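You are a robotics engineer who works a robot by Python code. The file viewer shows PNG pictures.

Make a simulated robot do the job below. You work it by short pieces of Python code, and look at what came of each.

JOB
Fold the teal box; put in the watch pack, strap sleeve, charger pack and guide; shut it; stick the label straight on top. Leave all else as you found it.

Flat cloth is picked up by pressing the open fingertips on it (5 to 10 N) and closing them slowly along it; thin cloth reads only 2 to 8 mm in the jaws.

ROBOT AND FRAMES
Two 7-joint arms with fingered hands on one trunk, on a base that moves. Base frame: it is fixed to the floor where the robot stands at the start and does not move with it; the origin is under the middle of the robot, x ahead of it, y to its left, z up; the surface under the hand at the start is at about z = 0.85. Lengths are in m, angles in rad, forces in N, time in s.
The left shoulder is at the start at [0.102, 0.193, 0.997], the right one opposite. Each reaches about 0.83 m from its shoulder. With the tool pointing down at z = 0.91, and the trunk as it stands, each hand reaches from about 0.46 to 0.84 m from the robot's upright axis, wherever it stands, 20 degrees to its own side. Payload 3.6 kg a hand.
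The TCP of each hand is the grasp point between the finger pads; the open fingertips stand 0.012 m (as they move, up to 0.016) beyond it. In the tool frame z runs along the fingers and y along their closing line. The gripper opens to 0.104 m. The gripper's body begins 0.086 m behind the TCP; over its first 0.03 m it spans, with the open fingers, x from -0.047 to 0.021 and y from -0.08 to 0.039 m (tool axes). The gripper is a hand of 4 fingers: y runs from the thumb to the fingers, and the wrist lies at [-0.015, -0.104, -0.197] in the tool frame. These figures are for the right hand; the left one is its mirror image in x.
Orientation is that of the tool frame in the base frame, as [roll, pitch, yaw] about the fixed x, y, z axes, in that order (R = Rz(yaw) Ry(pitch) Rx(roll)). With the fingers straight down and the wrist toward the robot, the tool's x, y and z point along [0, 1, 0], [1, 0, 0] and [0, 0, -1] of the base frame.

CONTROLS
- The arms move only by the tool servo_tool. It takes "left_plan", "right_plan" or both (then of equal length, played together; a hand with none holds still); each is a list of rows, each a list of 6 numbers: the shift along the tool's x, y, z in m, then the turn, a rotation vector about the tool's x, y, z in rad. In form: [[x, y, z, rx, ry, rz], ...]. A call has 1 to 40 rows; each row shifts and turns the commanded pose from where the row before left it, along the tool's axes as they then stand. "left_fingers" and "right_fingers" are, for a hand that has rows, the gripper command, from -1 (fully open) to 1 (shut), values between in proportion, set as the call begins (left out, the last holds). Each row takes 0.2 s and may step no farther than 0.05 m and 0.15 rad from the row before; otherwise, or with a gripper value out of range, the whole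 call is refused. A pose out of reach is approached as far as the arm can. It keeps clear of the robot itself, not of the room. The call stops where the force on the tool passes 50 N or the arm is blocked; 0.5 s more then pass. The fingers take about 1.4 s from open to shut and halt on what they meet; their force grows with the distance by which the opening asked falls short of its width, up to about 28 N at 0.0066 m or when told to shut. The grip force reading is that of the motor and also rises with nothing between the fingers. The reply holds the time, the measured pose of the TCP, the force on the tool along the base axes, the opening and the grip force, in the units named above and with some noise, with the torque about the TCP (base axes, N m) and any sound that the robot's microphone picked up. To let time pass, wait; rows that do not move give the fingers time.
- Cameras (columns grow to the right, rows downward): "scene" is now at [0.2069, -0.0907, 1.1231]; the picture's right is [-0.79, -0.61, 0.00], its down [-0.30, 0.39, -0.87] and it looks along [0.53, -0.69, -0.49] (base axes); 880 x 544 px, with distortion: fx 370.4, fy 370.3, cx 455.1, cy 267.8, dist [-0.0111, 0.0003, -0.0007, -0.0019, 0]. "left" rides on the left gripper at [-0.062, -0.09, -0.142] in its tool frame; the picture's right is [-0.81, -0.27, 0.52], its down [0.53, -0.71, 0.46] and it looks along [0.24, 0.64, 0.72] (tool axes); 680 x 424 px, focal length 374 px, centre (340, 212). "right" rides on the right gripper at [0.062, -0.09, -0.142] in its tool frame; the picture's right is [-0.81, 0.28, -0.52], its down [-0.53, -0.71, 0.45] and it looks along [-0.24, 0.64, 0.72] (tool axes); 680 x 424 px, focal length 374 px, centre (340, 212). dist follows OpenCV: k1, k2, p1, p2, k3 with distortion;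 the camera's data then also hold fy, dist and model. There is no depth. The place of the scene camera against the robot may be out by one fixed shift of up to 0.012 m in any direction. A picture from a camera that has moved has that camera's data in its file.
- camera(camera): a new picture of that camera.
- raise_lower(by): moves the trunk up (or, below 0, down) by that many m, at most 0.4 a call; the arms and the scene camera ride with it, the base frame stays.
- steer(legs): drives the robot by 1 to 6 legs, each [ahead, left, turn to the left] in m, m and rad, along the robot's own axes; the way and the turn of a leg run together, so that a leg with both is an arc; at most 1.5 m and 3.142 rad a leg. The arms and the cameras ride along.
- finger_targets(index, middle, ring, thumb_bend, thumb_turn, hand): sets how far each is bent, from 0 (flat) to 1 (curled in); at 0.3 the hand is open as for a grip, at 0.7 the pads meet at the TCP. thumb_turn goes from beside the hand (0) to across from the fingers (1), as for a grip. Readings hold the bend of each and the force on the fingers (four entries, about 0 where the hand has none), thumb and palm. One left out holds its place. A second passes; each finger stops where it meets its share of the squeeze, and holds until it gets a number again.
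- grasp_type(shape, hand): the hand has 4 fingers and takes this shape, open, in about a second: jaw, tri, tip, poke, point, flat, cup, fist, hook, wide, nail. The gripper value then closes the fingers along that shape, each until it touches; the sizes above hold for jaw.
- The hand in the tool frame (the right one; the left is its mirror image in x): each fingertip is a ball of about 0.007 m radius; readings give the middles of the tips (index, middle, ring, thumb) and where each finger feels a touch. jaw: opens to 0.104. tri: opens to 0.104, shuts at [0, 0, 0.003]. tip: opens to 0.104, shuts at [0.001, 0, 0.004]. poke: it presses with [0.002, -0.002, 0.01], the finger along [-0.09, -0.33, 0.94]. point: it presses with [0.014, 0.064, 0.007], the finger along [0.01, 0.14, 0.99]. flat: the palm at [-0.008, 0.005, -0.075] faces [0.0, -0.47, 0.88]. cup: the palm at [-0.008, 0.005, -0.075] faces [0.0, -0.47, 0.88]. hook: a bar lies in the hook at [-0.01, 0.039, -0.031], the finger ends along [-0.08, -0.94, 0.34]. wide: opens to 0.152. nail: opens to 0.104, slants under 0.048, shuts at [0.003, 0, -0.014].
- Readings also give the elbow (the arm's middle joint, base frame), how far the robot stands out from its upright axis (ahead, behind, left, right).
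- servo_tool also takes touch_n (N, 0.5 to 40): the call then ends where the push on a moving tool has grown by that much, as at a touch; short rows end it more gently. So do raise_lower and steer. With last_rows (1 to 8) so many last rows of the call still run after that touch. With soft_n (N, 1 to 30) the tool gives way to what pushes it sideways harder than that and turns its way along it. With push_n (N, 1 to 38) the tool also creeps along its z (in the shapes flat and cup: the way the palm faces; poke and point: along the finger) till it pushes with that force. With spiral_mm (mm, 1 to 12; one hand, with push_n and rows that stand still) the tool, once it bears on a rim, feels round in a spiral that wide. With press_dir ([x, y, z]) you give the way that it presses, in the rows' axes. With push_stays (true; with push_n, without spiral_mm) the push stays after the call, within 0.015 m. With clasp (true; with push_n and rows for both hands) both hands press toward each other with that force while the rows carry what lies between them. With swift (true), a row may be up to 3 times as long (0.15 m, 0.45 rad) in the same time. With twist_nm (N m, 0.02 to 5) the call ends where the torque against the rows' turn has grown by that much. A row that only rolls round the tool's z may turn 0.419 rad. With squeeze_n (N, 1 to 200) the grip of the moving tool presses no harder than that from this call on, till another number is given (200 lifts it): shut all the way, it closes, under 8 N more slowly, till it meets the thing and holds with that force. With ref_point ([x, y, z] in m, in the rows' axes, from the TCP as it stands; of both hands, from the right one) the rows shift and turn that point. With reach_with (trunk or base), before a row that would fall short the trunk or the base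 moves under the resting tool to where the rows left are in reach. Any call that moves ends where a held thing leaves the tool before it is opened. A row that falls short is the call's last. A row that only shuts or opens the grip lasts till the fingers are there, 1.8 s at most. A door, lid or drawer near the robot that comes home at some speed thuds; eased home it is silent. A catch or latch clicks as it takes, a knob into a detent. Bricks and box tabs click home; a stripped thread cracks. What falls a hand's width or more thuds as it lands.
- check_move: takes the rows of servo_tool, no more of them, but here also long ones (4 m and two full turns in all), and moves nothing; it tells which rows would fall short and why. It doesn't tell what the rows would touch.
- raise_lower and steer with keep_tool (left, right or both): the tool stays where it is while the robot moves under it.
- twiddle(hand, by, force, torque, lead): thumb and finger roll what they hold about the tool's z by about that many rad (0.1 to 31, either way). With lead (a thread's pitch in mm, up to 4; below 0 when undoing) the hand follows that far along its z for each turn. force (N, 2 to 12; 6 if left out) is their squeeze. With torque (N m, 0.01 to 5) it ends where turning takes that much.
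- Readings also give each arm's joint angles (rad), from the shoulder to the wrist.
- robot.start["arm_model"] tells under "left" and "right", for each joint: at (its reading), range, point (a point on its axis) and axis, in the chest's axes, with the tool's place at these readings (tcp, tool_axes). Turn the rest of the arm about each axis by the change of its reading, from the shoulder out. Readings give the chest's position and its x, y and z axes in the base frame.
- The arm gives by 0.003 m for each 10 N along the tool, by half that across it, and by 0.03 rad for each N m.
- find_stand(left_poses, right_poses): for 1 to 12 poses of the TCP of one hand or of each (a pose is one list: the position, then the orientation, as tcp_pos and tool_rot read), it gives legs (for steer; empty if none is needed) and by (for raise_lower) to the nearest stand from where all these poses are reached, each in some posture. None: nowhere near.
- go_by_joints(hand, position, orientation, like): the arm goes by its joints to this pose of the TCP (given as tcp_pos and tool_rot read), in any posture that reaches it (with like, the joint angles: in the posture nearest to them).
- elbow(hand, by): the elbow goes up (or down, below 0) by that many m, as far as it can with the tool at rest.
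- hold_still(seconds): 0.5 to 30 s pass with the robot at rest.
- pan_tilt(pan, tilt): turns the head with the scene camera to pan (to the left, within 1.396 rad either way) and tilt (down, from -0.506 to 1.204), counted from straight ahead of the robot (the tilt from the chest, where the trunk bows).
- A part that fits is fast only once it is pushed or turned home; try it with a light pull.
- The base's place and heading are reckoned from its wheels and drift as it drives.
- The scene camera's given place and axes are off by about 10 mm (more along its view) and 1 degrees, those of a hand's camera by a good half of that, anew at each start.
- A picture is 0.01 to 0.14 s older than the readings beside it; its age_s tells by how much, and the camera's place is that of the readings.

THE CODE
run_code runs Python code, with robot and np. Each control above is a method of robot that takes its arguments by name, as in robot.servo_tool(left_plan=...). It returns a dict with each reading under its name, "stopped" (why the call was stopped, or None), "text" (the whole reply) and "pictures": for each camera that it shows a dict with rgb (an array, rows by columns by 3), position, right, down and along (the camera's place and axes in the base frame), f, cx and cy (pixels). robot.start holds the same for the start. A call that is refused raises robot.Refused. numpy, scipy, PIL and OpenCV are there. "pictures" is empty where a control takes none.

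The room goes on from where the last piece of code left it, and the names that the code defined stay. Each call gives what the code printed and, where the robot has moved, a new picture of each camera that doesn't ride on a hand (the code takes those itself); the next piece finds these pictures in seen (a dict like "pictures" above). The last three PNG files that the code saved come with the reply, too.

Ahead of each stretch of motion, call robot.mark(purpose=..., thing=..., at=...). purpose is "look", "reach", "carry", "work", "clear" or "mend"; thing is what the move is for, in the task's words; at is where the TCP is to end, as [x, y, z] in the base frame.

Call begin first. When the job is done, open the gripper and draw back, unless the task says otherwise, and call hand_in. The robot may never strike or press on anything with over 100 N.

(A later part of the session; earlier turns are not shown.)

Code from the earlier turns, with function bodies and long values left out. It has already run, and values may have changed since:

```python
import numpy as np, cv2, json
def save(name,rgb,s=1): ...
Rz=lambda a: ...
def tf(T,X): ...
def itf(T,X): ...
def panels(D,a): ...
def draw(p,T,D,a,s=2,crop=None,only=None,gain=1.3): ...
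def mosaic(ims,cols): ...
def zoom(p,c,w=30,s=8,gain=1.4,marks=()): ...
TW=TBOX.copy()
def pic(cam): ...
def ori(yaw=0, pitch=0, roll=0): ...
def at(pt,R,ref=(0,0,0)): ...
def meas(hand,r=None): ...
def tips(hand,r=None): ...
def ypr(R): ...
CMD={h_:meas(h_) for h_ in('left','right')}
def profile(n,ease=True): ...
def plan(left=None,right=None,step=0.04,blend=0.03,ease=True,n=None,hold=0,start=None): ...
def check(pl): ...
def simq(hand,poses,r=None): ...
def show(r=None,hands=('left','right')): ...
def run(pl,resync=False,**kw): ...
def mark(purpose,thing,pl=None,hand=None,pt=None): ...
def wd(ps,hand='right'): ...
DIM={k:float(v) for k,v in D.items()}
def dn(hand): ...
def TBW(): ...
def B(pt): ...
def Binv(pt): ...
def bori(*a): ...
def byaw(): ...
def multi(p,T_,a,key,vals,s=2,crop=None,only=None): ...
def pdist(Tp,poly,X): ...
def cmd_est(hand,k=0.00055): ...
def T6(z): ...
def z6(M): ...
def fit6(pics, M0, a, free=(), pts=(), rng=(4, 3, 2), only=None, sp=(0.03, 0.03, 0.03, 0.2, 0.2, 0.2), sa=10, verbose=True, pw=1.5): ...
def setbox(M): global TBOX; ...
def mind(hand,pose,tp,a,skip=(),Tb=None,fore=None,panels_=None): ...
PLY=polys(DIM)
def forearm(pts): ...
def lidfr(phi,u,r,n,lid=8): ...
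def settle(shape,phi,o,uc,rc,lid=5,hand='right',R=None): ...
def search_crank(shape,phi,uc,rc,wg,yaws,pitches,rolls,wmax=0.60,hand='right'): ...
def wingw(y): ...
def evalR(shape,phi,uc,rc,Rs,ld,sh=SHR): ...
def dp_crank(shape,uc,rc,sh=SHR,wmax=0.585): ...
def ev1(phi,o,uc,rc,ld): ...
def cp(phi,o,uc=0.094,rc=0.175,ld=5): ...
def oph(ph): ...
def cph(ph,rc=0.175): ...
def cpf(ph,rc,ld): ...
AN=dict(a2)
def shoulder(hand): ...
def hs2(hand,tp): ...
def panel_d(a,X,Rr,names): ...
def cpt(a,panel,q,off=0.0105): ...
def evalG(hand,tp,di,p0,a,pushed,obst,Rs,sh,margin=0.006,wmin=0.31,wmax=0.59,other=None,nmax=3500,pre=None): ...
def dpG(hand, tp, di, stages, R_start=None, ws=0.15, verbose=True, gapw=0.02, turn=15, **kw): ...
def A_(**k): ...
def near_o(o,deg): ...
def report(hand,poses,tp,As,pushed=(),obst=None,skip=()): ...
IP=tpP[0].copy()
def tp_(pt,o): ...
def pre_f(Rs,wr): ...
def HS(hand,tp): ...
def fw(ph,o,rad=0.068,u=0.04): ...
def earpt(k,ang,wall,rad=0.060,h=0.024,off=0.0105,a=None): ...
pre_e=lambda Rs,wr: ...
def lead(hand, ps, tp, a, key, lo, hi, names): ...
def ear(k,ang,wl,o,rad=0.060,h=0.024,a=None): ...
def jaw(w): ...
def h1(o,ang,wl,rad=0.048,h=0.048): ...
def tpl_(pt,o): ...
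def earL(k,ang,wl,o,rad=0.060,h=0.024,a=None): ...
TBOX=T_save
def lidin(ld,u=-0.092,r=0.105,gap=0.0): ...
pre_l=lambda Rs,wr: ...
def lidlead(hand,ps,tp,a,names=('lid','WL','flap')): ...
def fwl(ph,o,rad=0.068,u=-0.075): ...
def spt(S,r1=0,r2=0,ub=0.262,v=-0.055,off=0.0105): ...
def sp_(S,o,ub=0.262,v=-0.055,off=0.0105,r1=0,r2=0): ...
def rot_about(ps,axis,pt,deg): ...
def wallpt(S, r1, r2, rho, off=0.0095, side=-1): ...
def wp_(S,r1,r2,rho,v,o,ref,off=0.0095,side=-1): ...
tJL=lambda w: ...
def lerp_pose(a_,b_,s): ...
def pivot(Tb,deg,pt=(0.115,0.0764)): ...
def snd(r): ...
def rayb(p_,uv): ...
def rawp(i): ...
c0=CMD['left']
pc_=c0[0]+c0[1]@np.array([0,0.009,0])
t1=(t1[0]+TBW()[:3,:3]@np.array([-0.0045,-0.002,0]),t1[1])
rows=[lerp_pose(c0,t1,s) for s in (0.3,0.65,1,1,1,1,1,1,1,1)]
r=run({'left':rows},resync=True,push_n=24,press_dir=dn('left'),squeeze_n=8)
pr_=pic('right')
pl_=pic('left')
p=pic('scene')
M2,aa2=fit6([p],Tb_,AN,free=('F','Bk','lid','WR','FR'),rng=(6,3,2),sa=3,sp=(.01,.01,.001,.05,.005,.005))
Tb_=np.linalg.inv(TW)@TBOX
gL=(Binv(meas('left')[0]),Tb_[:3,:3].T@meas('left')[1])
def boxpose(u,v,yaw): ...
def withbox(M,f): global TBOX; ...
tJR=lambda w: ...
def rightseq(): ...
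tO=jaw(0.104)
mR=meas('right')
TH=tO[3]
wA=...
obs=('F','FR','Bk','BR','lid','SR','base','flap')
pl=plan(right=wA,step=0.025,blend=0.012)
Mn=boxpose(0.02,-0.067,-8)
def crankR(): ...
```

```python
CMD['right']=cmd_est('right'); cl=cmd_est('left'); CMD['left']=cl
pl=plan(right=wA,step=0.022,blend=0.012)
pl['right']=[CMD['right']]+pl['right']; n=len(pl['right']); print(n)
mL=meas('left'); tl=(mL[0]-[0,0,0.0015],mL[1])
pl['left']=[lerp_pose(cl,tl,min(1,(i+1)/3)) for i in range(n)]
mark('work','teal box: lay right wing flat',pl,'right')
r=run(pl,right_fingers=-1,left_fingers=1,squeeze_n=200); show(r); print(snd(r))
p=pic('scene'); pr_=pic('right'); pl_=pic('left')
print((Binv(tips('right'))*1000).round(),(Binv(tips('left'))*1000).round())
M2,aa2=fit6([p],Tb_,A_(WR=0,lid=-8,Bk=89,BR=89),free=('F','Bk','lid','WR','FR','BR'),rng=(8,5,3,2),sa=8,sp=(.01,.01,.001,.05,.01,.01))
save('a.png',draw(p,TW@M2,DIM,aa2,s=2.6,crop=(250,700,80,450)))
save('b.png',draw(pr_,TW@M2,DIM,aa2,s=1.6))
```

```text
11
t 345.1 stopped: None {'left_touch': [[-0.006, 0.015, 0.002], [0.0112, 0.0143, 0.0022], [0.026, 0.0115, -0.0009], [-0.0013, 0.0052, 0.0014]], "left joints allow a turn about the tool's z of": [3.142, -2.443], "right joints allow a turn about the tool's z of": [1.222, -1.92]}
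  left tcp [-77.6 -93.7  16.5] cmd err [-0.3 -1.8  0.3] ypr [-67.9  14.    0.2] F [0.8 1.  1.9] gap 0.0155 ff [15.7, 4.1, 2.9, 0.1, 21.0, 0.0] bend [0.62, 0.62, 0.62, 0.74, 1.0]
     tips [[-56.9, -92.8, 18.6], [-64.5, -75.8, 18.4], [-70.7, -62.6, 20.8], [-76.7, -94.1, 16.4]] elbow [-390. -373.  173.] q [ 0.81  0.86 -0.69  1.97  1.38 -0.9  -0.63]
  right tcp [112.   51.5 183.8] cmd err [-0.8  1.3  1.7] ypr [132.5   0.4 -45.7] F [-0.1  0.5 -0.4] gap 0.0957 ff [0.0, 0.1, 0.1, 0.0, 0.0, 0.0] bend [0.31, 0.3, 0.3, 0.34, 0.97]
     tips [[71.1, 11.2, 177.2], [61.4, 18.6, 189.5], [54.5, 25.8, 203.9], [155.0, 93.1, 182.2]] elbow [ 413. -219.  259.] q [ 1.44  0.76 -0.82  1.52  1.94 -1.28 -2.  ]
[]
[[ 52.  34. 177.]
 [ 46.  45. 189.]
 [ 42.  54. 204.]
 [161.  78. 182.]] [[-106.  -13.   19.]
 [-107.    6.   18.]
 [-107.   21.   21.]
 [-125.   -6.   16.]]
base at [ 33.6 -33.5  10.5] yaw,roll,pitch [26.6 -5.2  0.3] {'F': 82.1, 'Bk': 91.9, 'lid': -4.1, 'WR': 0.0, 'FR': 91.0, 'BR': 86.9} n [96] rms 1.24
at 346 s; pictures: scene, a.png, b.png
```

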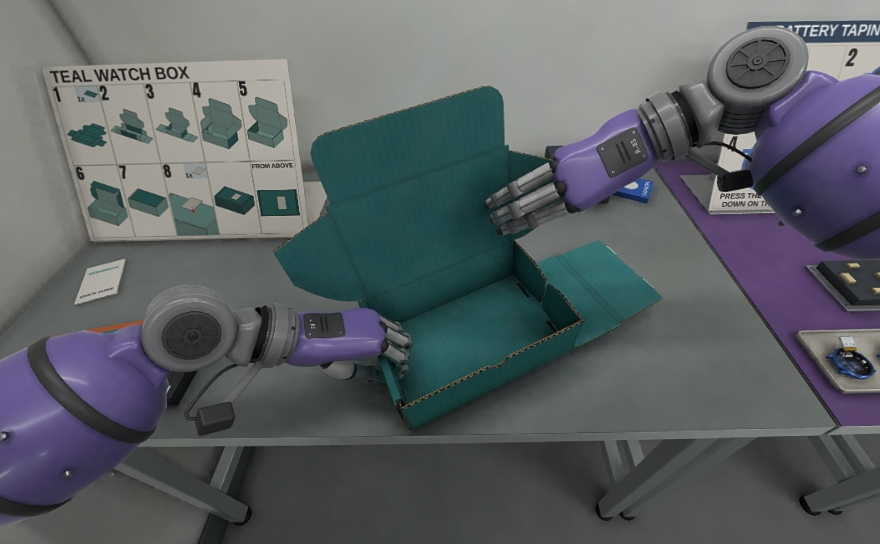

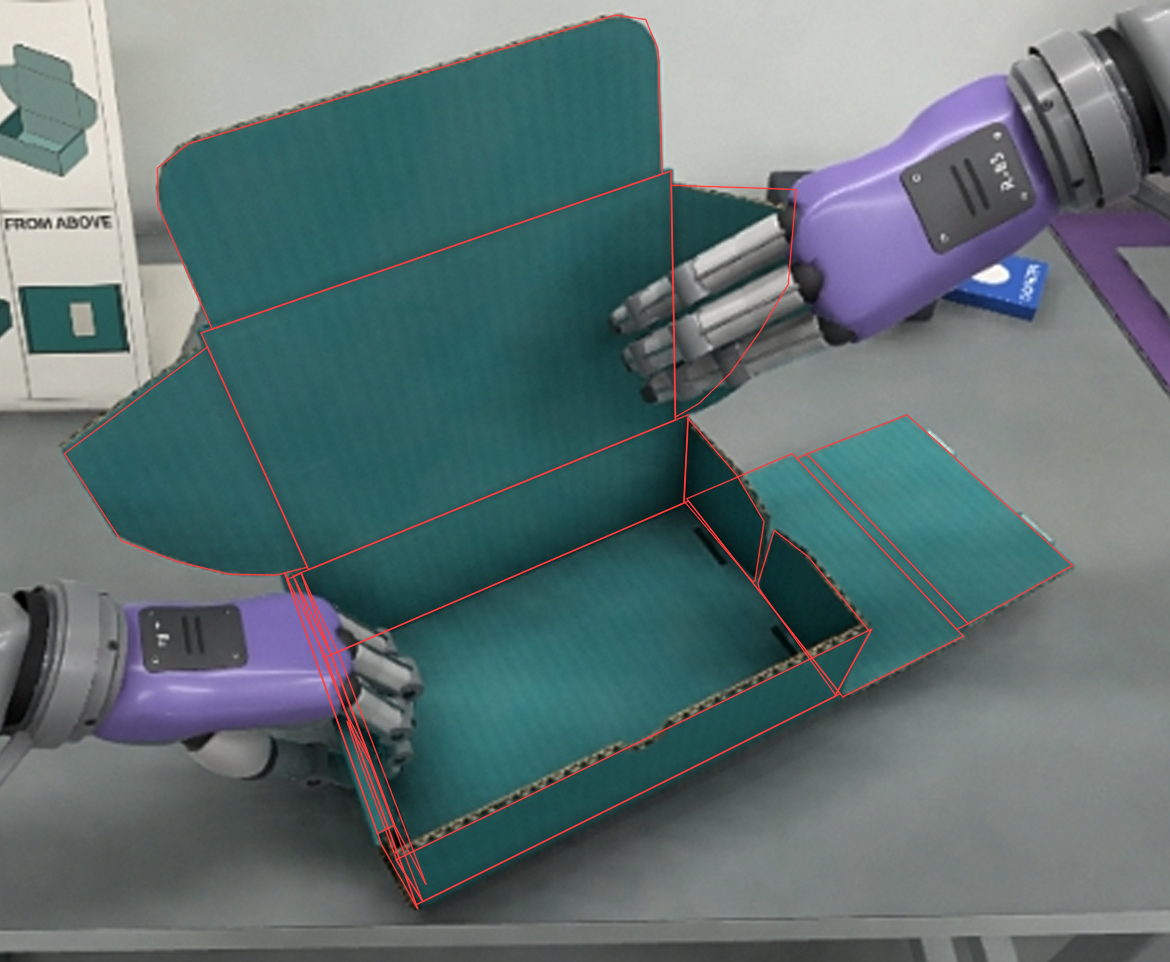

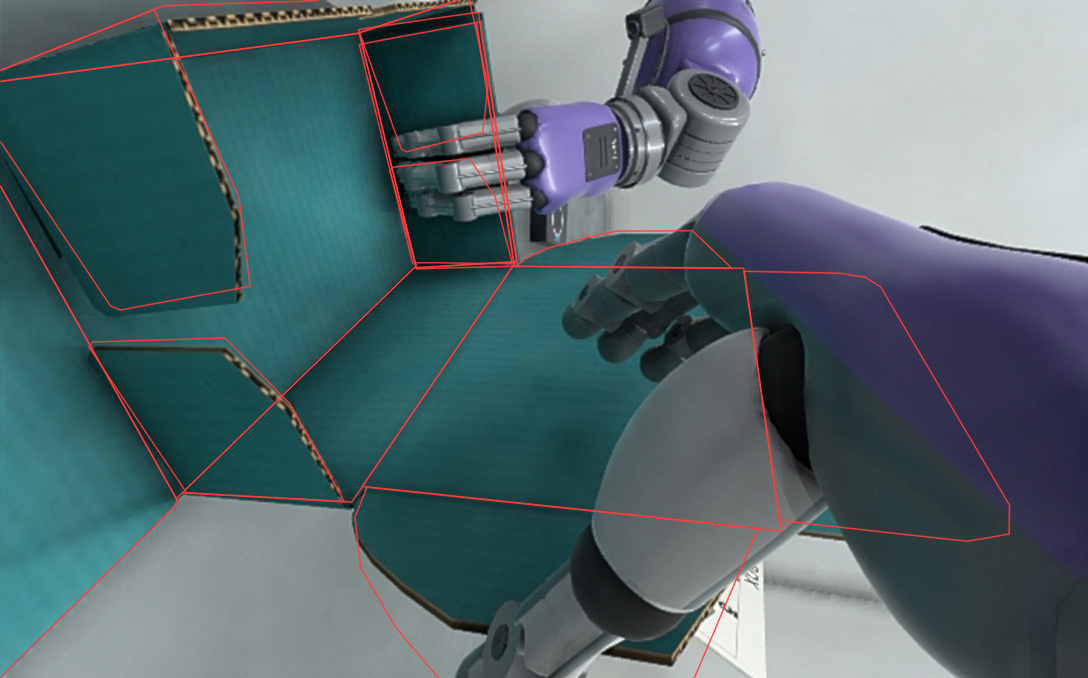

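```python
M3,aa3=fit6([p],M2,dict(aa2,WR=18),free=('F','Bk','lid','WR','FR','BR','SR'),rng=(8,5,3,2),sa=8,sp=(.03,.03,.03,.2,.2,.2))
M4,aa4=fit6([p,pr_,pl_],M3,aa3,free=('F','Bk','lid','WR','FR','BR','SR'),rng=(8,5,3,2),sa=8,sp=(.03,.03,.03,.2,.2,.2))
save('a.png',multi(p,TW@M4,aa4,'WR',[0,10,20,30],s=5,crop=(460,620,120,280)))
save('b.png',multi(pr_,TW@M4,aa4,'WR',[0,10,20,30],s=2.4,crop=(150,600,230,424)))
save('c.png',draw(pl_,TW@M4,DIM,aa4,s=1.6))
print((itf(M4,tips('right'))*1000).round(1),(itf(M4,tips('left'))*1000).round(1)); print(r['left_wrist_torque'])
```

```text
base at [ 33.5 -33.8  11.4] yaw,roll,pitch [26.5 -5.2 -0.1] {'F': 81.4, 'Bk': 92.3, 'lid': -4.0, 'WR': 18.0, 'FR': 91.0, 'BR': 86.9, 'SR': -0.2} n [95] rms 0.49
base at [ 33.1 -33.5  11.3] yaw,roll,pitch [26.8 -5.  -0.6] {'F': 80.4, 'Bk': 92.1, 'lid': -3.4, 'WR': 22.7, 'FR': 99.6, 'BR': 83.2, 'SR': 0.1} n [97, 49, 17] rms 0.63
[[ 68.1  21.  160.8]
 [ 63.9  31.8 173.6]
 [ 62.3  41.2 188.3]
 [180.   56.3 156.5]] [[-106.1  -12.5   16.3]
 [-105.3    6.1   16.3]
 [-104.6   20.6   18.8]
 [-124.5   -4.8   15.8]]
[0.0, -0.07, 0.02]
at 346 s; pictures: a.png, b.png, c.png
```

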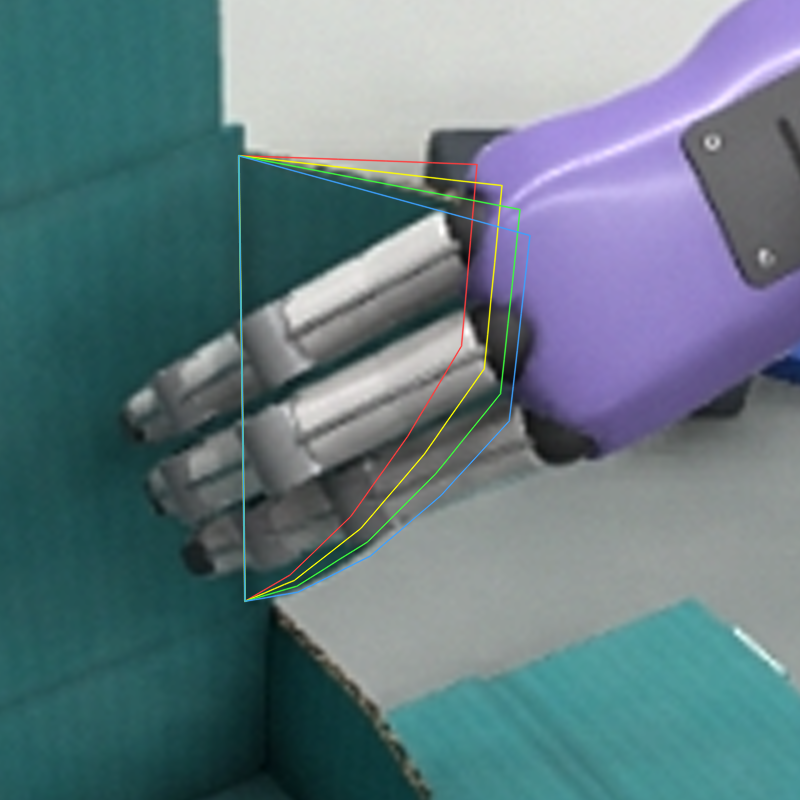

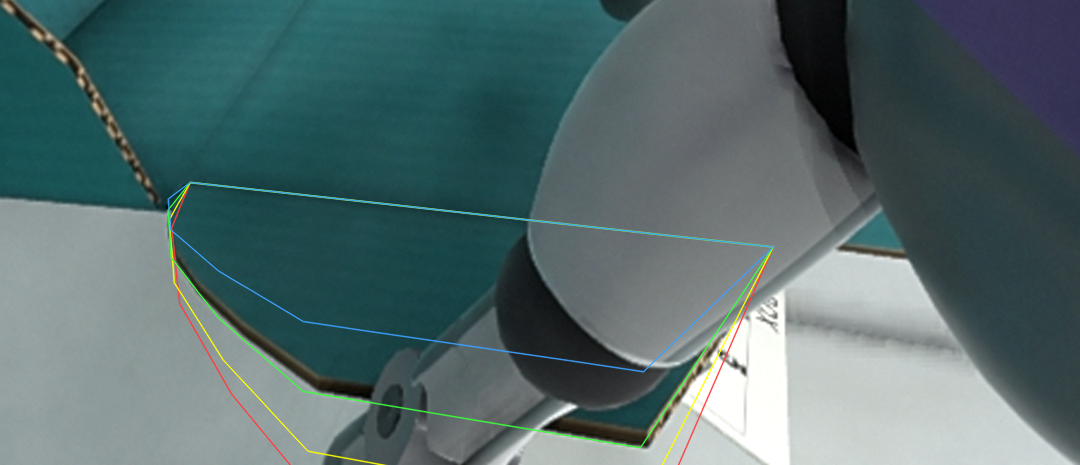

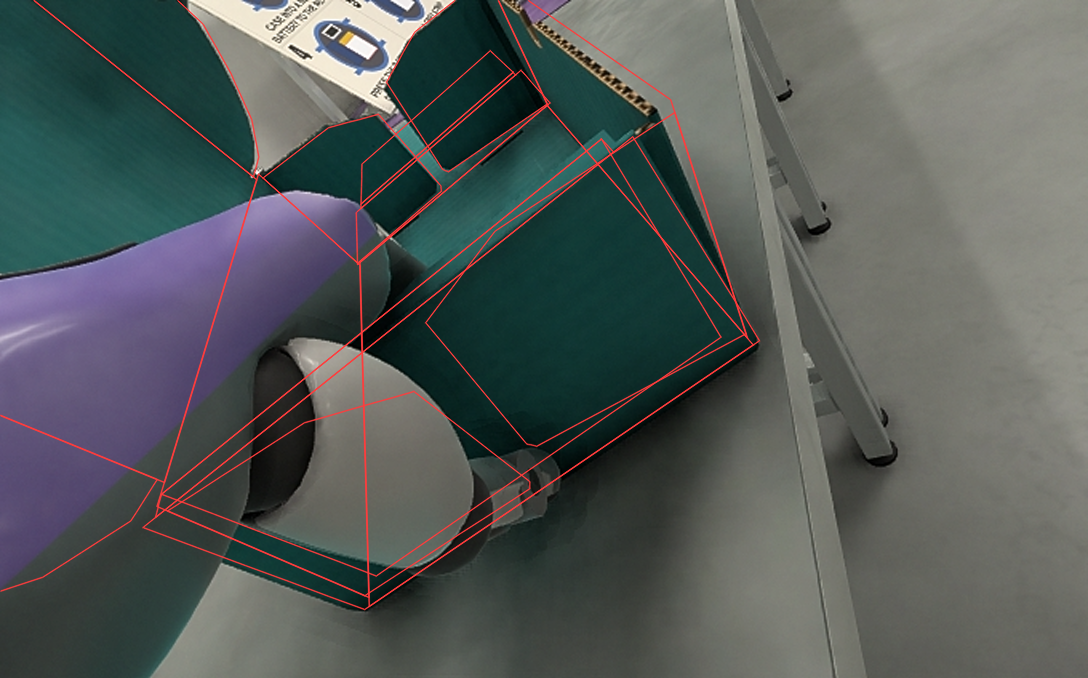

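```python
Mt=T6((z6(M3)+z6(M4))/2); AN.update(F=84,Bk=91.5,lid=-3.5,WR=20,FR=92,BR=86)
Rr_=CMD['right'][1]
th0=CMD['right'][0]+Rr_@TH; print(itf(Mt,th0)*1000)
wB=[at(tf(Mt,(0.181,0.036,0.157)),Rr_,TH),at(tf(Mt,(0.163,0.033,0.160)),Rr_,TH)]
for ps in wB: print(mind('right',ps,tO,AN,Tb=Mt),(itf(Mt,tO@ps[1].T+ps[0])*1000).round().tolist())
pl=plan(right=wB,step=0.014,blend=0.008); n=len(pl['right']); print(n)
tl=(CMD['left'][0]+Mt[:3,0]*[1,1,0]*-0.0015-[0,0,0.0065],CMD['left'][1])
pl['left']=[lerp_pose(CMD['left'],tl,min(1,(i+1)/3)) for i in range(n)]
mark('mend','teal box: right wing',pl,'right')
r=run(pl); show(r); print(snd(r))
p=pic('scene'); pr_=pic('right')
best=[]
M3,aa3=fit6([p],Mt,AN,free=('F','Bk','lid','WR'),rng=(12,8,5,3,2),sa=4,sp=(.03,.03,.03,.2,.2,.2))
save('a.png',draw(p,TW@M3,DIM,aa3,s=2.6,crop=(250,700,80,450)))
save('b.png',draw(pr_,TW@M3,DIM,aa3,s=1.6))
print((itf(M3,tips('right'))*1000).round(1),(itf(M3,tips('left'))*1000).round(1))
```

```text
[180.0504  56.7391 153.6466]
(np.float64(12.4), 'thumb_tip:WR') [[67.0, 0.0, 162.0], [65.0, 11.0, 174.0], [63.0, 19.0, 189.0], [181.0, 36.0, 157.0]]
(np.float64(14.8), 'thumb_tip:WR') [[49.0, -3.0, 165.0], [47.0, 8.0, 177.0], [45.0, 16.0, 192.0], [163.0, 33.0, 160.0]]
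3
t 348.2 stopped: None {'left_touch': [[-0.006, 0.0149, 0.0026], [0.0111, 0.0138, 0.0018], [0.027, 0.0126, -0.0007], [-0.001, 0.0047, 0.0011]], "left joints allow a turn about the tool's z of": [3.142, -2.443], "right joints allow a turn about the tool's z of": [1.222, -3.316]}
  left tcp [-79.5 -92.9  15.6] cmd err [-1.  -0.3  5.9] ypr [-67.7  14.6   0.3] F [-0.2  0.6 15. ] gap 0.0157 ff [17.3, 4.7, 3.3, 0.1, 22.2, 0.0] bend [0.62, 0.62, 0.62, 0.73, 1.0]
     tips [[-58.9, -91.9, 17.8], [-66.1, -75.6, 19.0], [-72.8, -61.8, 20.2], [-78.6, -93.3, 15.5]] elbow [-390. -378.  173.] q [ 0.8   0.86 -0.68  1.97  1.39 -0.89 -0.65]
  right tcp [107.1  21.8 188. ] cmd err [-0.6  0.7  1. ] ypr [132.5   0.4 -45.7] F [-0.2  0.4  0.5] gap 0.0957 ff [0.0, 0.0, 0.0, 0.0, 0.1, 0.1] bend [0.31, 0.3, 0.3, 0.34, 0.97]
     tips [[66.2, -18.6, 181.4], [56.5, -11.1, 193.7], [49.6, -3.9, 208.1], [150.1, 63.3, 186.4]] elbow [ 426. -232.  253.] q [ 1.4   0.82 -0.8   1.67  1.94 -1.24 -1.91]
[]
base at [ 33.3 -34.1  12.3] yaw,roll,pitch [26.5 -5.8  0.2] {'F': 82.0, 'Bk': 92.0, 'lid': -3.9, 'WR': 20.0} n [94] rms 0.44
[[ 53.5  -0.2 164.5]
 [ 49.4  10.8 177.2]
 [ 48.   20.4 191.8]
 [165.1  35.5 157.9]] [[-107.1  -10.5   16.6]
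 [-106.2    7.4   17.5]
 [-105.9   22.7   18.7]
 [-125.6   -2.9   16. ]]
at 349 s; pictures: scene, a.png, b.png
```

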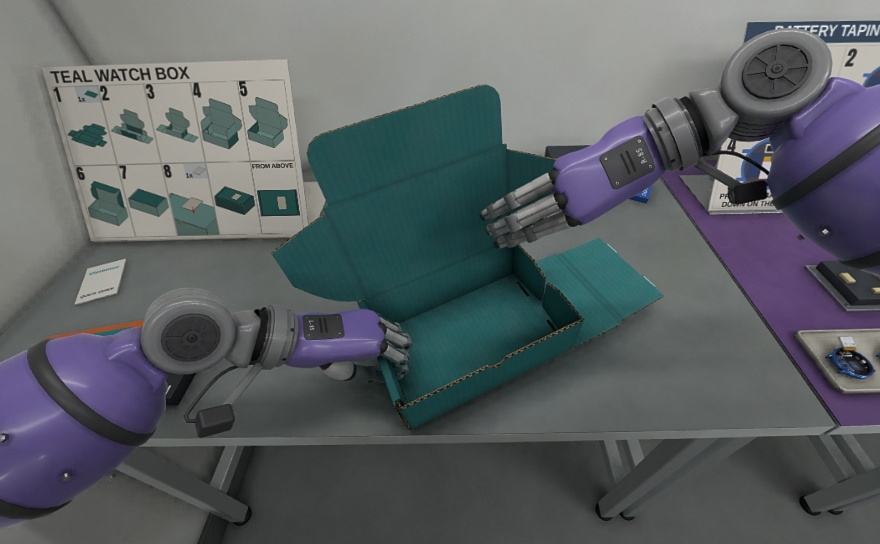

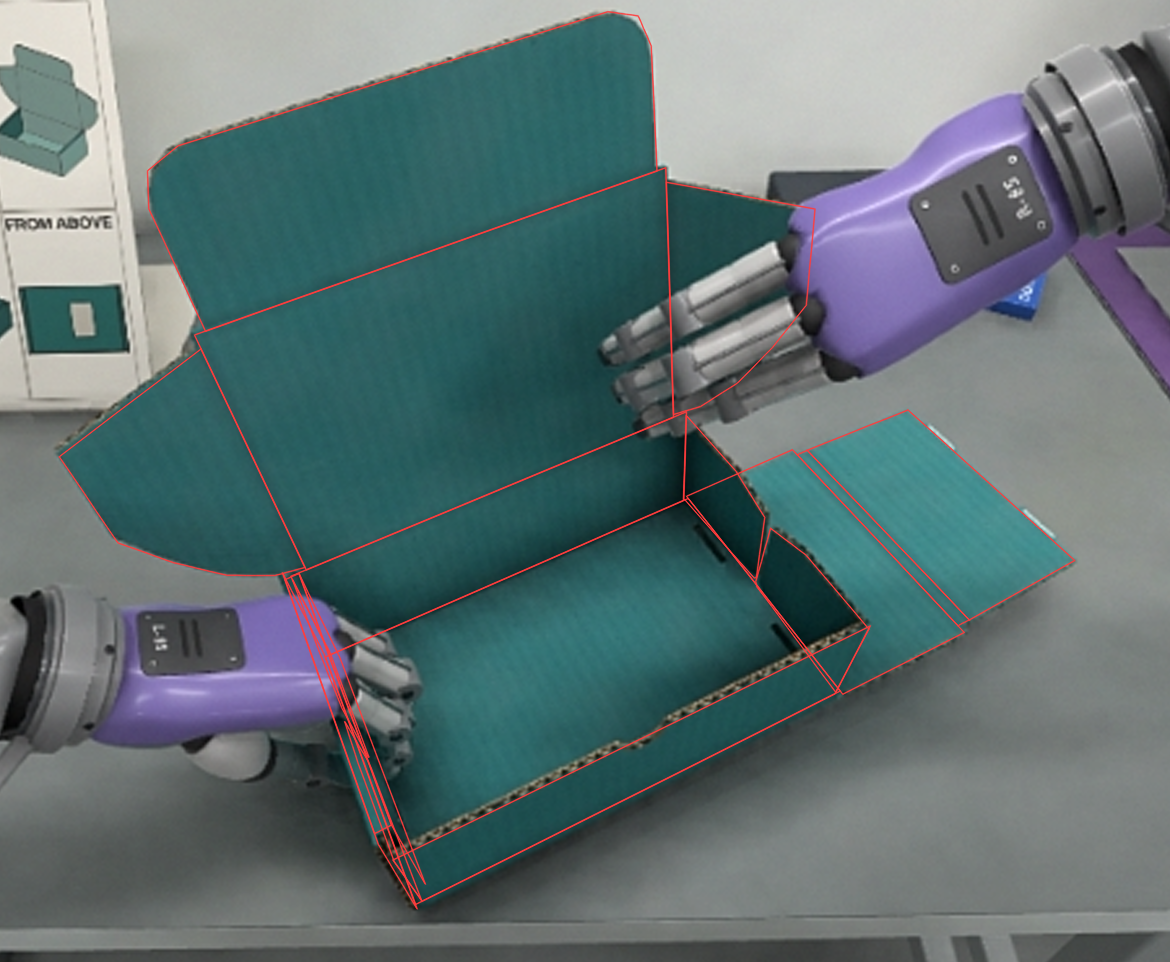

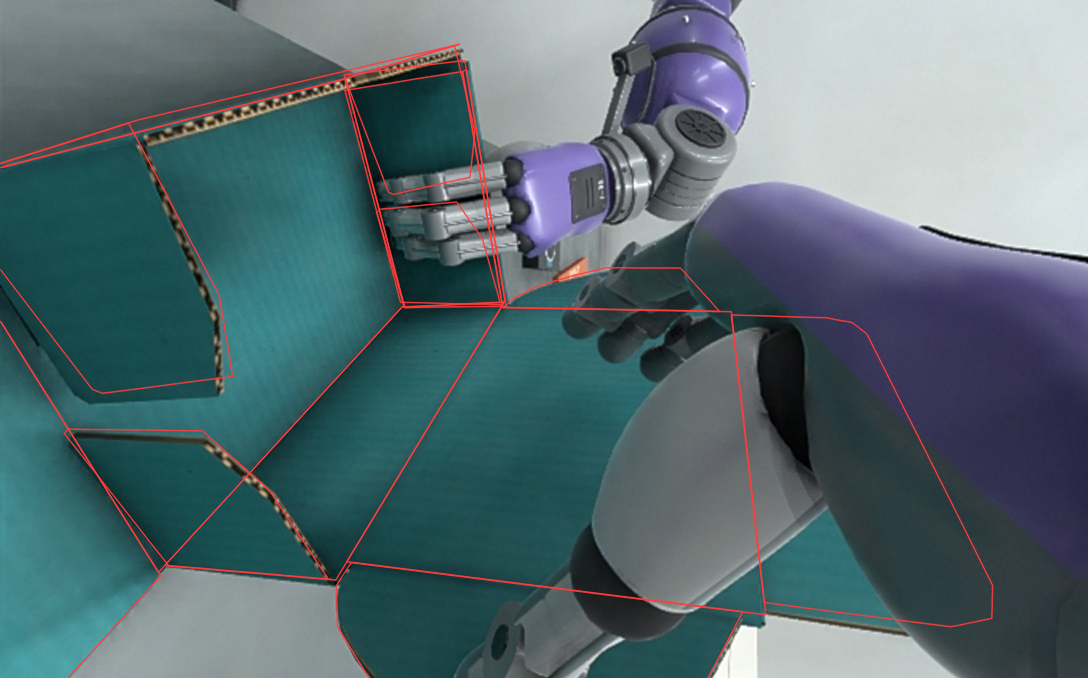

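```python
Mt=M3
wB=[at(tf(Mt,(0.159,0.050,0.157)),Rr_,TH),at(tf(Mt,(0.160,0.079,0.157)),Rr_,TH)]
for ps in wB: print(mind('right',ps,tO,AN,Tb=Mt,panels_=('lid','Bk','BR','FR','flap')),(itf(Mt,tO@ps[1].T+ps[0])*1000).round().tolist())
pl=plan(right=wB,step=0.016,blend=0.008); n=len(pl['right']); print(n)
mark('work','teal box: lay right wing flat',pl,'right')
r=run(pl); show(r); print(snd(r))
p=pic('scene'); pr_=pic('right')
M3,aa3=fit6([p],Mt,A_(WR=3,lid=-8),free=('F','Bk','lid','WR'),rng=(12,8,5,3,2),sa=8,sp=(.03,.03,.03,.2,.2,.2))
save('a.png',draw(p,TW@M3,DIM,aa3,s=2.6,crop=(250,700,80,450)))
save('b.png',multi(pr_,TW@M3,aa3,'WR',[-10,0,10,20],s=1.6))
print((itf(M3,tips('right'))*1000).round(1),(itf(M3,tips('left'))*1000).round(1))
```

```text
(np.float64(37.7), 'ring_tip:lid') [[46.0, 14.0, 164.0], [44.0, 25.0, 176.0], [42.0, 33.0, 191.0], [159.0, 50.0, 157.0]]
(np.float64(8.8), 'ring_tip:lid') [[47.0, 43.0, 164.0], [45.0, 54.0, 176.0], [43.0, 62.0, 191.0], [160.0, 79.0, 157.0]]
3
t 350.5 stopped: None {'left_touch': [[-0.0061, 0.015, 0.0027], [0.0112, 0.0133, 0.0016], [0.0276, 0.0127, -0.0007], [0.0006, 0.0049, 0.0011]], 'right_touch': [None, None, None, [-0.0061, -0.0668, 0.0077]], "right joints allow a turn about the tool's z of": [1.222, -3.316]}
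  left tcp [-79.6 -93.1  15.5] cmd err [-1.  -0.5  5.8] ypr [-67.7  14.5   0.3] F [-0.5  0.4 15.1] gap 0.0157 ff [16.6, 4.8, 2.8, 0.0, 22.0, 0.0] bend [0.62, 0.62, 0.62, 0.73, 1.0]
     tips [[-58.9, -92.1, 17.7], [-66.2, -75.7, 18.8], [-74.4, -60.7, 20.1], [-78.7, -93.5, 15.4]] elbow [-391. -376.  171.] q [ 0.8   0.86 -0.68  1.97  1.39 -0.89 -0.65]
  right tcp [ 82.4  58.7 189.5] cmd err [-1.1  0.8  2.4] ypr [132.5   0.4 -45.7] F [ 0.9 -1.5  0.7] gap 0.0957 ff [0.0, 0.0, 0.0, 0.0, 0.6, 0.0] bend [0.31, 0.3, 0.3, 0.34, 0.97]
     tips [[41.4, 18.4, 182.9], [31.8, 25.8, 195.2], [24.9, 33.1, 209.6], [126.0, 99.8, 187.1]] elbow [ 392. -201.  259.] q [ 1.48  0.69 -0.86  1.49  1.91 -1.25 -1.95]
[]
base at [ 33.  -34.1  13. ] yaw,roll,pitch [26.7 -5.9 -0. ] {'F': 81.6, 'Bk': 90.9, 'lid': -12.5, 'WR': 3.0} n [97] rms 0.46
[[ 48.6  43.  165.8]
 [ 44.6  54.  178.6]
 [ 43.2  63.5 193.2]
 [160.5  77.8 158.4]] [[-107.1  -10.6   15.9]
 [-106.1    7.3   16.9]
 [-106.5   24.3   18.3]
 [-125.5   -3.    15.5]]
at 351 s; pictures: scene, a.png, b.png
```

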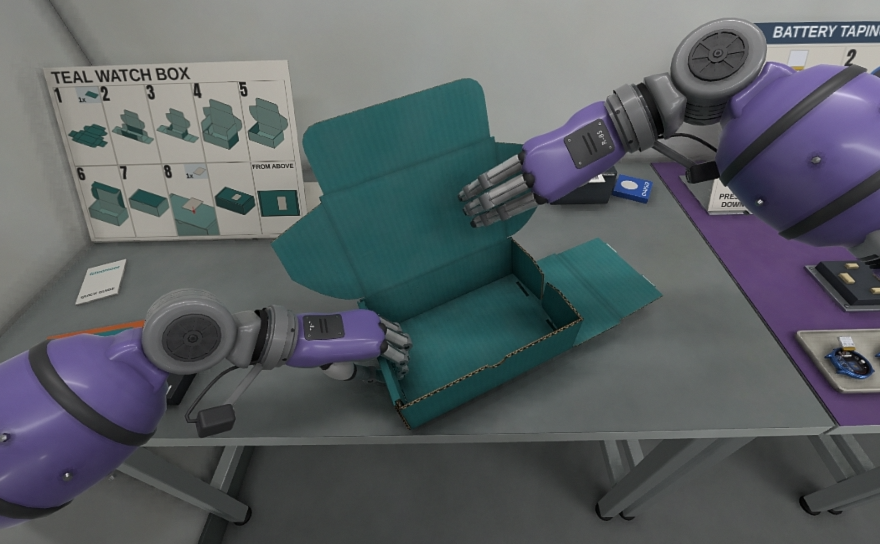

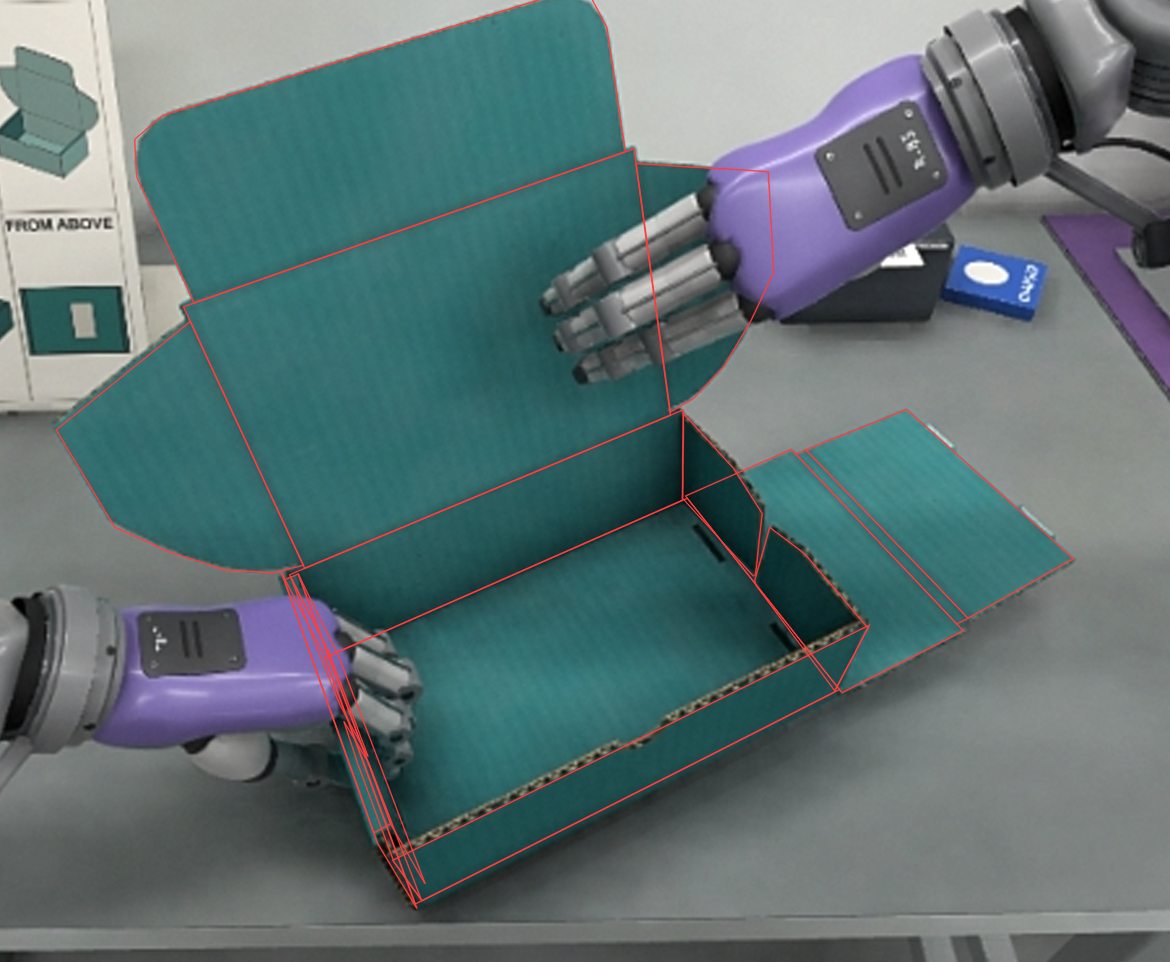

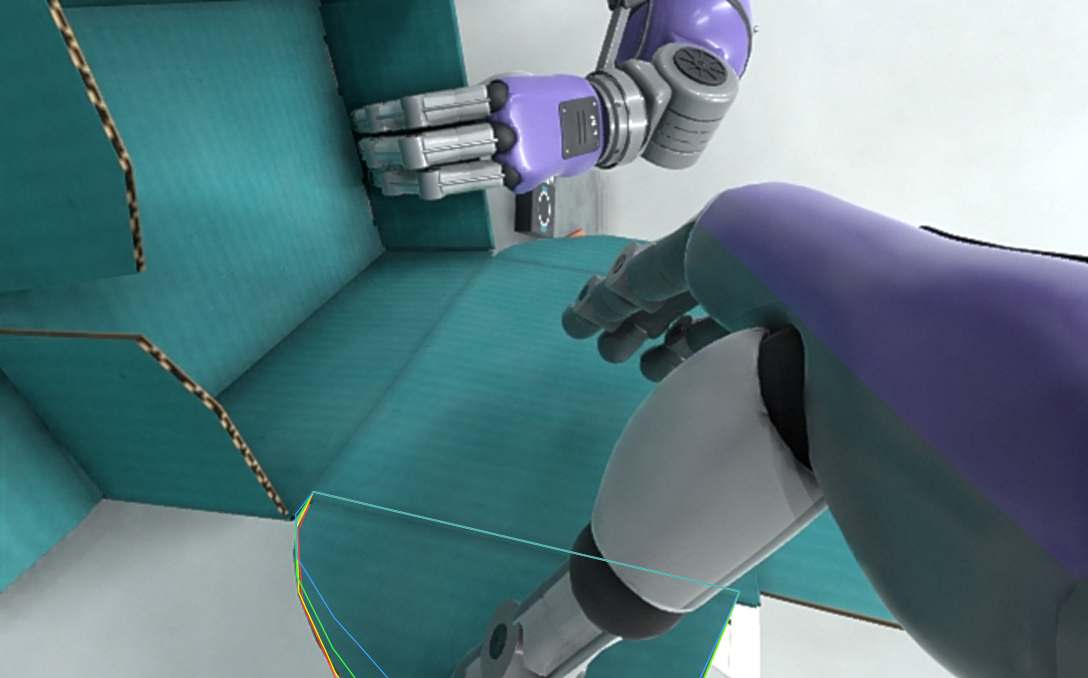

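```python
Mt=M3; AN.update(lid=-14,WR=5,Bk=91)
def edge_d(X): X=np.atleast_2d(X); return -0.1604+0.0455*X[:,0]-X[:,1]
def tabled(hand,ps,tp,fore=None):
    C,Rr,N=HS(hand,tp); X=C@ps[1].T+ps[0]
    if fore is not None: X=np.r_[X,fore[0]]; Rr=np.r_[Rr,fore[1]]; N=np.r_[N,['fore']*len(fore[1])]
    e=edge_d(X); z=X[:,2]
    d=np.where((e<0)&(z<0),np.maximum(e,z),np.hypot(np.maximum(e,0),np.maximum(z,0)))-Rr; i=d.argmin(); return round(d[i]*1000,1),str(N[i])
def panel_d(hand,ps,tp,a,pans,Tb=None):
    Tb=np.linalg.inv(TW)@TBOX if Tb is None else Tb
    C,Rr,N=HS(hand,tp); X=C@ps[1].T+ps[0]; P=panels(DIM,a)
    d=np.min([pdist(Tb@P[k],PLY[k],X)-Rr for k in pans],0); i=d.argmin(); return round(d[i]*1000,1),str(N[i]),(itf(Tb,X[i])*1000).round()
Mf=boxpose(0.02,-0.062,-3)
e0=tf(Mt,(-0.12,0,-0.003)); e1=tf(Mf,(-0.12,0,-0.003)); dyaw=-3-np.degrees(z6(Mt)[3]); print(e0,e1,dyaw)
def mv(ps,s,lift=0):
    q=rot_about(ps,(0,0,1),e0,dyaw*s); d=(e1-e0)*[1,1,0]*s; return (q[0]+d+[0,0,lift],q[1])
def mvM(s):
    p_,R=mv((Mt[:3,3],Mt[:3,:3]),s); M=np.eye(4); M[:3,:3]=R; M[:3,3]=p_; return M
Mt1=mvM(1); print(z6(Mt1)*[1e3,1e3,1e3,57.3,57.3,57.3], tf(Mt1,(0.279,-0.0705,-0.003))*1000)
RG=tO[2]; MG=tO[1]
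def crankR():
    o=[];As=[]
    for S,r_,rho,v,oo in [(13,5,0.064,-0.055,(38,56,-6)),(22,7,0.064,-0.050,(44,55,-6)),(33,8,0.063,-0.042,(52,52,-4)),(44,8.5,0.062,-0.031,(62,49,-2)),(56,8.5,0.060,-0.016,(73,47,0)),(72,9,0.058,0.004,(83,46,0)),(90,10,0.056,0.018,(88,46,0))]:
        a=A_(BR=90,SR=S,R1R=r_,R2R=r_)
        off=0.0105
        for it in range(4):
            ps=wp_(S,r_,r_,rho,v,oo,RG,off,side=1); dd=panel_d('right',ps,tO,a,('R2R',)); off+=(-2-dd[0])/1000
        o.append(ps); As.append(a)
    qs=simq('right',[lerp_pose(meas('right'),o[0],s) for s in (0.25,0.5,0.75)]+o)[3:]
    for ps,a,(q,e,pts) in zip(o,As,qs):
        print(a['SR'],panel_d('right',ps,tO,a,('R2R',)),panel_d('right',ps,tO,a,('F','FR','Bk','SR','WR','lid'))[:2],tabled('right',ps,tO),tabled('right',ps,tO,forearm(pts)),np.round(q,1),round(e,3))
        print('      ',(Binv(tO@ps[1].T+ps[0])*1000).round().tolist())
    print([tabled('right',lerp_pose(o[i],o[i+1],0.5),tO) for i in range(len(o)-1)])
    return o
oR=withbox(Mf,crankR)
```

```text
[-0.0734 -0.0875 -0.0025] [-0.0998 -0.0557  0.    ] -29.65319552568889
[ 19.0451 -61.9475  12.9637  -3.0002  -5.9461  -0.0471] [ 292.7785 -146.8924   38.938 ]
13 (np.float64(-2.0), 'ring_tip', array([275., -67.,  41.])) (np.float64(36.9), 'index_tip') (np.float64(19.5), 'index_tip') (np.float64(19.5), 'index_tip') [-0.3  0.6  0.2  1.8  2.9 -0.8 -2.5] 0.0
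       [[238.0, -73.0, 27.0], [251.0, -62.0, 29.0], [265.0, -55.0, 33.0], [292.0, -116.0, -70.0]]
22 (np.float64(-2.0), 'index_tip', array([233., -71.,  49.])) (np.float64(39.7), 'index_tip') (np.float64(32.4), 'thumb_tip') (np.float64(32.4), 'thumb_tip') [-0.4  0.7  0.2  1.8  2.9 -0.8 -2.4] 0.0
       [[233.0, -71.0, 52.0], [245.0, -59.0, 53.0], [258.0, -50.0, 58.0], [293.0, -109.0, -44.0]]
33 (np.float64(-2.0), 'index_tip', array([224., -66.,  74.])) (np.float64(43.9), 'index_tip') (np.float64(24.9), 'thumb_tip') (np.float64(24.9), 'thumb_tip') [-0.4  0.9  0.2  1.9  2.9 -0.8 -2.2] 0.0
       [[224.0, -66.0, 77.0], [234.0, -53.0, 78.0], [246.0, -42.0, 83.0], [290.0, -102.0, -15.0]]
44 (np.float64(-2.0), 'index_tip', array([210., -59.,  98.])) (np.float64(48.9), 'index_tip') (np.float64(13.9), 'thumb_tip') (np.float64(13.9), 'thumb_tip') [-0.3  1.1  0.2  1.9  2.9 -0.8 -2.1] 0.0
       [[210.0, -59.0, 101.0], [218.0, -44.0, 101.0], [227.0, -31.0, 105.0], [283.0, -88.0, 12.0]]
56 (np.float64(-2.0), 'index_tip', array([188., -47., 118.])) (np.float64(52.5), 'index_tip') (np.float64(27.2), 'thumb_tip') (np.float64(27.2), 'thumb_tip') [ 0.   1.2 -0.1  1.8  2.8 -0.9 -2. ] 0.0
       [[188.0, -47.0, 121.0], [193.0, -31.0, 121.0], [200.0, -16.0, 125.0], [268.0, -65.0, 35.0]]
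72 (np.float64(-2.0), 'index_tip', array([152., -28., 134.])) (np.float64(53.6), 'index_tip') (np.float64(44.7), 'thumb_tip') (np.float64(44.7), 'thumb_tip') [ 0.5  1.2 -0.4  1.7  2.7 -1.  -1.7] 0.0
       [[152.0, -28.0, 137.0], [154.0, -12.0, 137.0], [158.0, 4.0, 141.0], [235.0, -33.0, 52.0]]
90 (np.float64(-2.0), 'index_tip', array([107., -15., 137.])) (np.float64(53.0), 'middle_tip') (np.float64(47.7), 'thumb_tip') (np.float64(47.7), 'thumb_tip') [ 0.7  1.  -0.5  1.7  2.5 -1.  -1.6] 0.0
       [[107.0, -15.0, 140.0], [108.0, 2.0, 140.0], [110.0, 18.0, 144.0], [191.0, -12.0, 55.0]]
[(np.float64(31.8), 'index_tip'), (np.float64(28.7), 'thumb_tip'), (np.float64(17.7), 'thumb_tip'), (np.float64(16.5), 'thumb_tip'), (np.float64(36.0), 'thumb_tip'), (np.float64(46.2), 'thumb_tip')]
at 351 s; pictures: none, as the robot has not moved
```

```python
def Mori(M,*o): return Rz(z6(M)[3])@ori(*o)
wp1=at(tf(Mt,(0.160,0.100,0.153)),Rr_,TH)
rowsR=[lerp_pose(CMD['right'],wp1,0.55),wp1]
pre=at(tf(Mt1,(0.281,-0.100,-0.017)),Mori(Mt1,36,56,-6),RG)
wC=[at(tf(Mt,(0.185,0.030,0.160)),ori(124,5,-42),TH),
    at((0.225,-0.085,0.185),ori(92,28,-25)),
    at((0.315,-0.200,0.085),ori(52,50,-10)),
    at(pre[0]+[0.012,-0.018,0.012],pre[1]),pre]
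rowsR+=plan(right=wC,step=0.042,blend=0.03,start={'right':wp1})['right']
n=len(rowsR); print(n)
mL=meas('left'); cL=CMD['left']; base=(cL[0]+[0,0,0.0075],cL[1])
ss=np.r_[0,0,0,0,profile(n-5,True),1]; lf=np.r_[-0.0075,-0.0075,-0.003,0.001,[0.002]*(n-7),0.001,-0.0005,-0.001]
rowsL=[mv(base,s,l) for s,l in zip(ss,lf)]
pl={'left':rowsL,'right':rowsR}; check(pl)
qs=simq('right',rowsR)
for i in range(n):
    print(i,round(ss[i],2),(rowsR[i][0]*1000).round(),ypr(rowsR[i][1]),mind('right',rowsR[i],tO,A_(lid=-14,WR=8),Tb=mvM(ss[i]),fore=forearm(qs[i][2])),mind('right',rowsR[i],tO,A_(lid=-14,WR=8),Tb=mvM(ss[min(i+1,n-1)]))[0],tabled('right',rowsR[i],tO,forearm(qs[i][2])),np.round(qs[i][0],1),round(qs[i][1],3))
```

```text
19
left 19 every row is in reach | left fingertips at the last pose, as now bent (base frame): [[0.543, -0.293, 0.867], [0.545, -0.31, 0.868], [0.548, -0.327, 0.869], [0.561, -0.296, 0.865]]
right 19 every row is in reach | right fingertips at the last pose, as now bent (base frame): [[0.167, -0.259, 0.872], [0.157, -0.272, 0.874], [0.143, -0.282, 0.878], [0.109, -0.225, 0.781]]
0 0.0 [ 78.  69. 185.] [132.5   0.  -46. ] (np.float64(-7.4), 'thumb_tip:WR') -7.4 (np.float64(170.7), 'index_tip') [ 1.5  0.7 -0.9  1.4  1.9 -1.3 -2. ] 0.0
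1 0.0 [ 73.  77. 184.] [132.5   0.  -46. ] (np.float64(-7.4), 'thumb_tip:WR') -7.4 (np.float64(169.1), 'index_tip') [ 1.5  0.6 -0.9  1.4  1.9 -1.3 -2. ] 0.0
2 0.0 [ 82.  69. 186.] [130.9   1.  -45.3] (np.float64(-7.4), 'thumb_tip:WR') -7.4 (np.float64(172.3), 'index_tip') [ 1.5  0.7 -0.9  1.4  1.9 -1.3 -2. ] 0.0
3 0.0 [103.  49. 192.] [127.3   3.1 -43.7] (np.float64(17.1), 'thumb_tip:WR') 14.6 (np.float64(179.7), 'index_tip') [ 1.5  0.8 -0.8  1.6  1.9 -1.2 -1.9] 0.0
4 0.02 [132.  20. 196.] [120.6   7.7 -41. ] (np.float64(57.3), 'thumb_tip:WR') 51.1 (np.float64(180.4), 'thumb_tip') [ 1.4  0.9 -0.8  1.7  2.  -1.2 -1.8] 0.0
5 0.08 [155.  -6. 193.] [112.4  14.  -37.9] (np.float64(88.9), 'thumb_tip:WR') 79.9 (np.float64(172.3), 'thumb_tip') [ 1.3  1.  -0.7  1.8  2.1 -1.2 -1.7] 0.0
6 0.17 [178. -32. 191.] [104.9  19.4 -34.1] (np.float64(96.1), 'index_tip:FR') 95.1 (np.float64(164.3), 'thumb_tip') [ 1.2  1.1 -0.7  1.8  2.2 -1.1 -1.7] 0.0
7 0.25 [201. -58. 188.] [ 98.2  24.  -29.9] (np.float64(93.8), 'index_tip:F') 94.1 (np.float64(156.8), 'thumb_tip') [ 1.1  1.3 -0.6  1.9  2.3 -1.  -1.7] 0.0
8 0.33 [224. -84. 184.] [ 92.   28.  -25.5] (np.float64(94.5), 'index_tip:F') 94.5 (np.float64(148.4), 'thumb_tip') [ 0.9  1.4 -0.6  2.   2.5 -0.9 -1.8] 0.0
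9 0.42 [ 240. -105.  168.] [ 84.6  32.6 -23.6] (np.float64(88.6), 'index_tip:F') 89.1 (np.float64(128.6), 'thumb_tip') [ 1.2  1.6 -1.1  2.   2.9 -0.8 -2.1] 0.0
10 0.5 [ 256. -124.  151.] [ 77.3  36.9 -21.6] (np.float64(86.8), 'thumb_tip:R2R') 79.0 (np.float64(107.6), 'thumb_tip') [ 2.3  1.7 -2.3  2.1  2.8 -0.8 -2.1] 0.0
11 0.58 [ 271. -144.  134.] [ 70.3  40.9 -19.1] (np.float64(81.2), 'thumb_tip:R2R') 70.2 (np.float64(86.9), 'thumb_tip') [ 2.4  1.9 -2.4  2.1  2.9 -0.8 -2.2] 0.0
12 0.67 [ 287. -164.  117.] [ 63.6  44.5 -16.2] (np.float64(82.2), 'thumb_tip:R2R') 70.0 (np.float64(70.8), 'thumb_tip') [ 2.4  2.  -2.5  2.1  2.9 -0.8 -2.2] 0.0
13 0.75 [ 302. -183.   99.] [ 57.2  47.7 -13. ] (np.float64(90.7), 'thumb_tip:R2R') 78.9 (np.float64(66.5), 'thumb_tip') [ 2.4  2.2 -2.5  2.   2.9 -0.8 -2.2] 0.0
14 0.83 [ 314. -202.   78.] [50.8 50.4 -9.9] (np.float64(90.1), 'ring_tip:R2R') 83.3 (np.float64(72.1), 'thumb_tip') [ 2.4  2.3 -2.6  2.   2.9 -0.9 -2.2] 0.006
15 0.92 [ 311. -215.   42.] [43.7 52.8 -8.5] (np.float64(59.1), 'ring_tip:R2R') 53.4 (np.float64(81.9), 'thumb_tip') [ 2.6  2.6 -2.6  2.   2.6 -0.9 -2. ] 0.022
16 0.98 [ 308. -228.    5.] [36.8 54.9 -7. ] (np.float64(40.9), 'ring_tip:R2R') 37.4 (np.float64(62.7), 'ring_tip') [ 2.5  2.6 -2.6  2.   2.6 -0.9 -2.1] 0.058
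17 1.0 [ 301. -225.  -20.] [33.1 56.  -6. ] (np.float64(32.3), 'ring_tip:R2R') 32.3 (np.float64(42.5), 'ring_tip') [ 2.5  2.6 -2.6  2.   2.6 -0.9 -2.1] 0.085
18 1.0 [ 295. -216.  -27.] [33. 56. -6.] (np.float64(25.2), 'ring_tip:R2R') 25.2 (np.float64(31.4), 'ring_tip') [ 2.5  2.6 -2.6  2.   2.6 -0.8 -2. ] 0.093
at 354 s; pictures: scene
```

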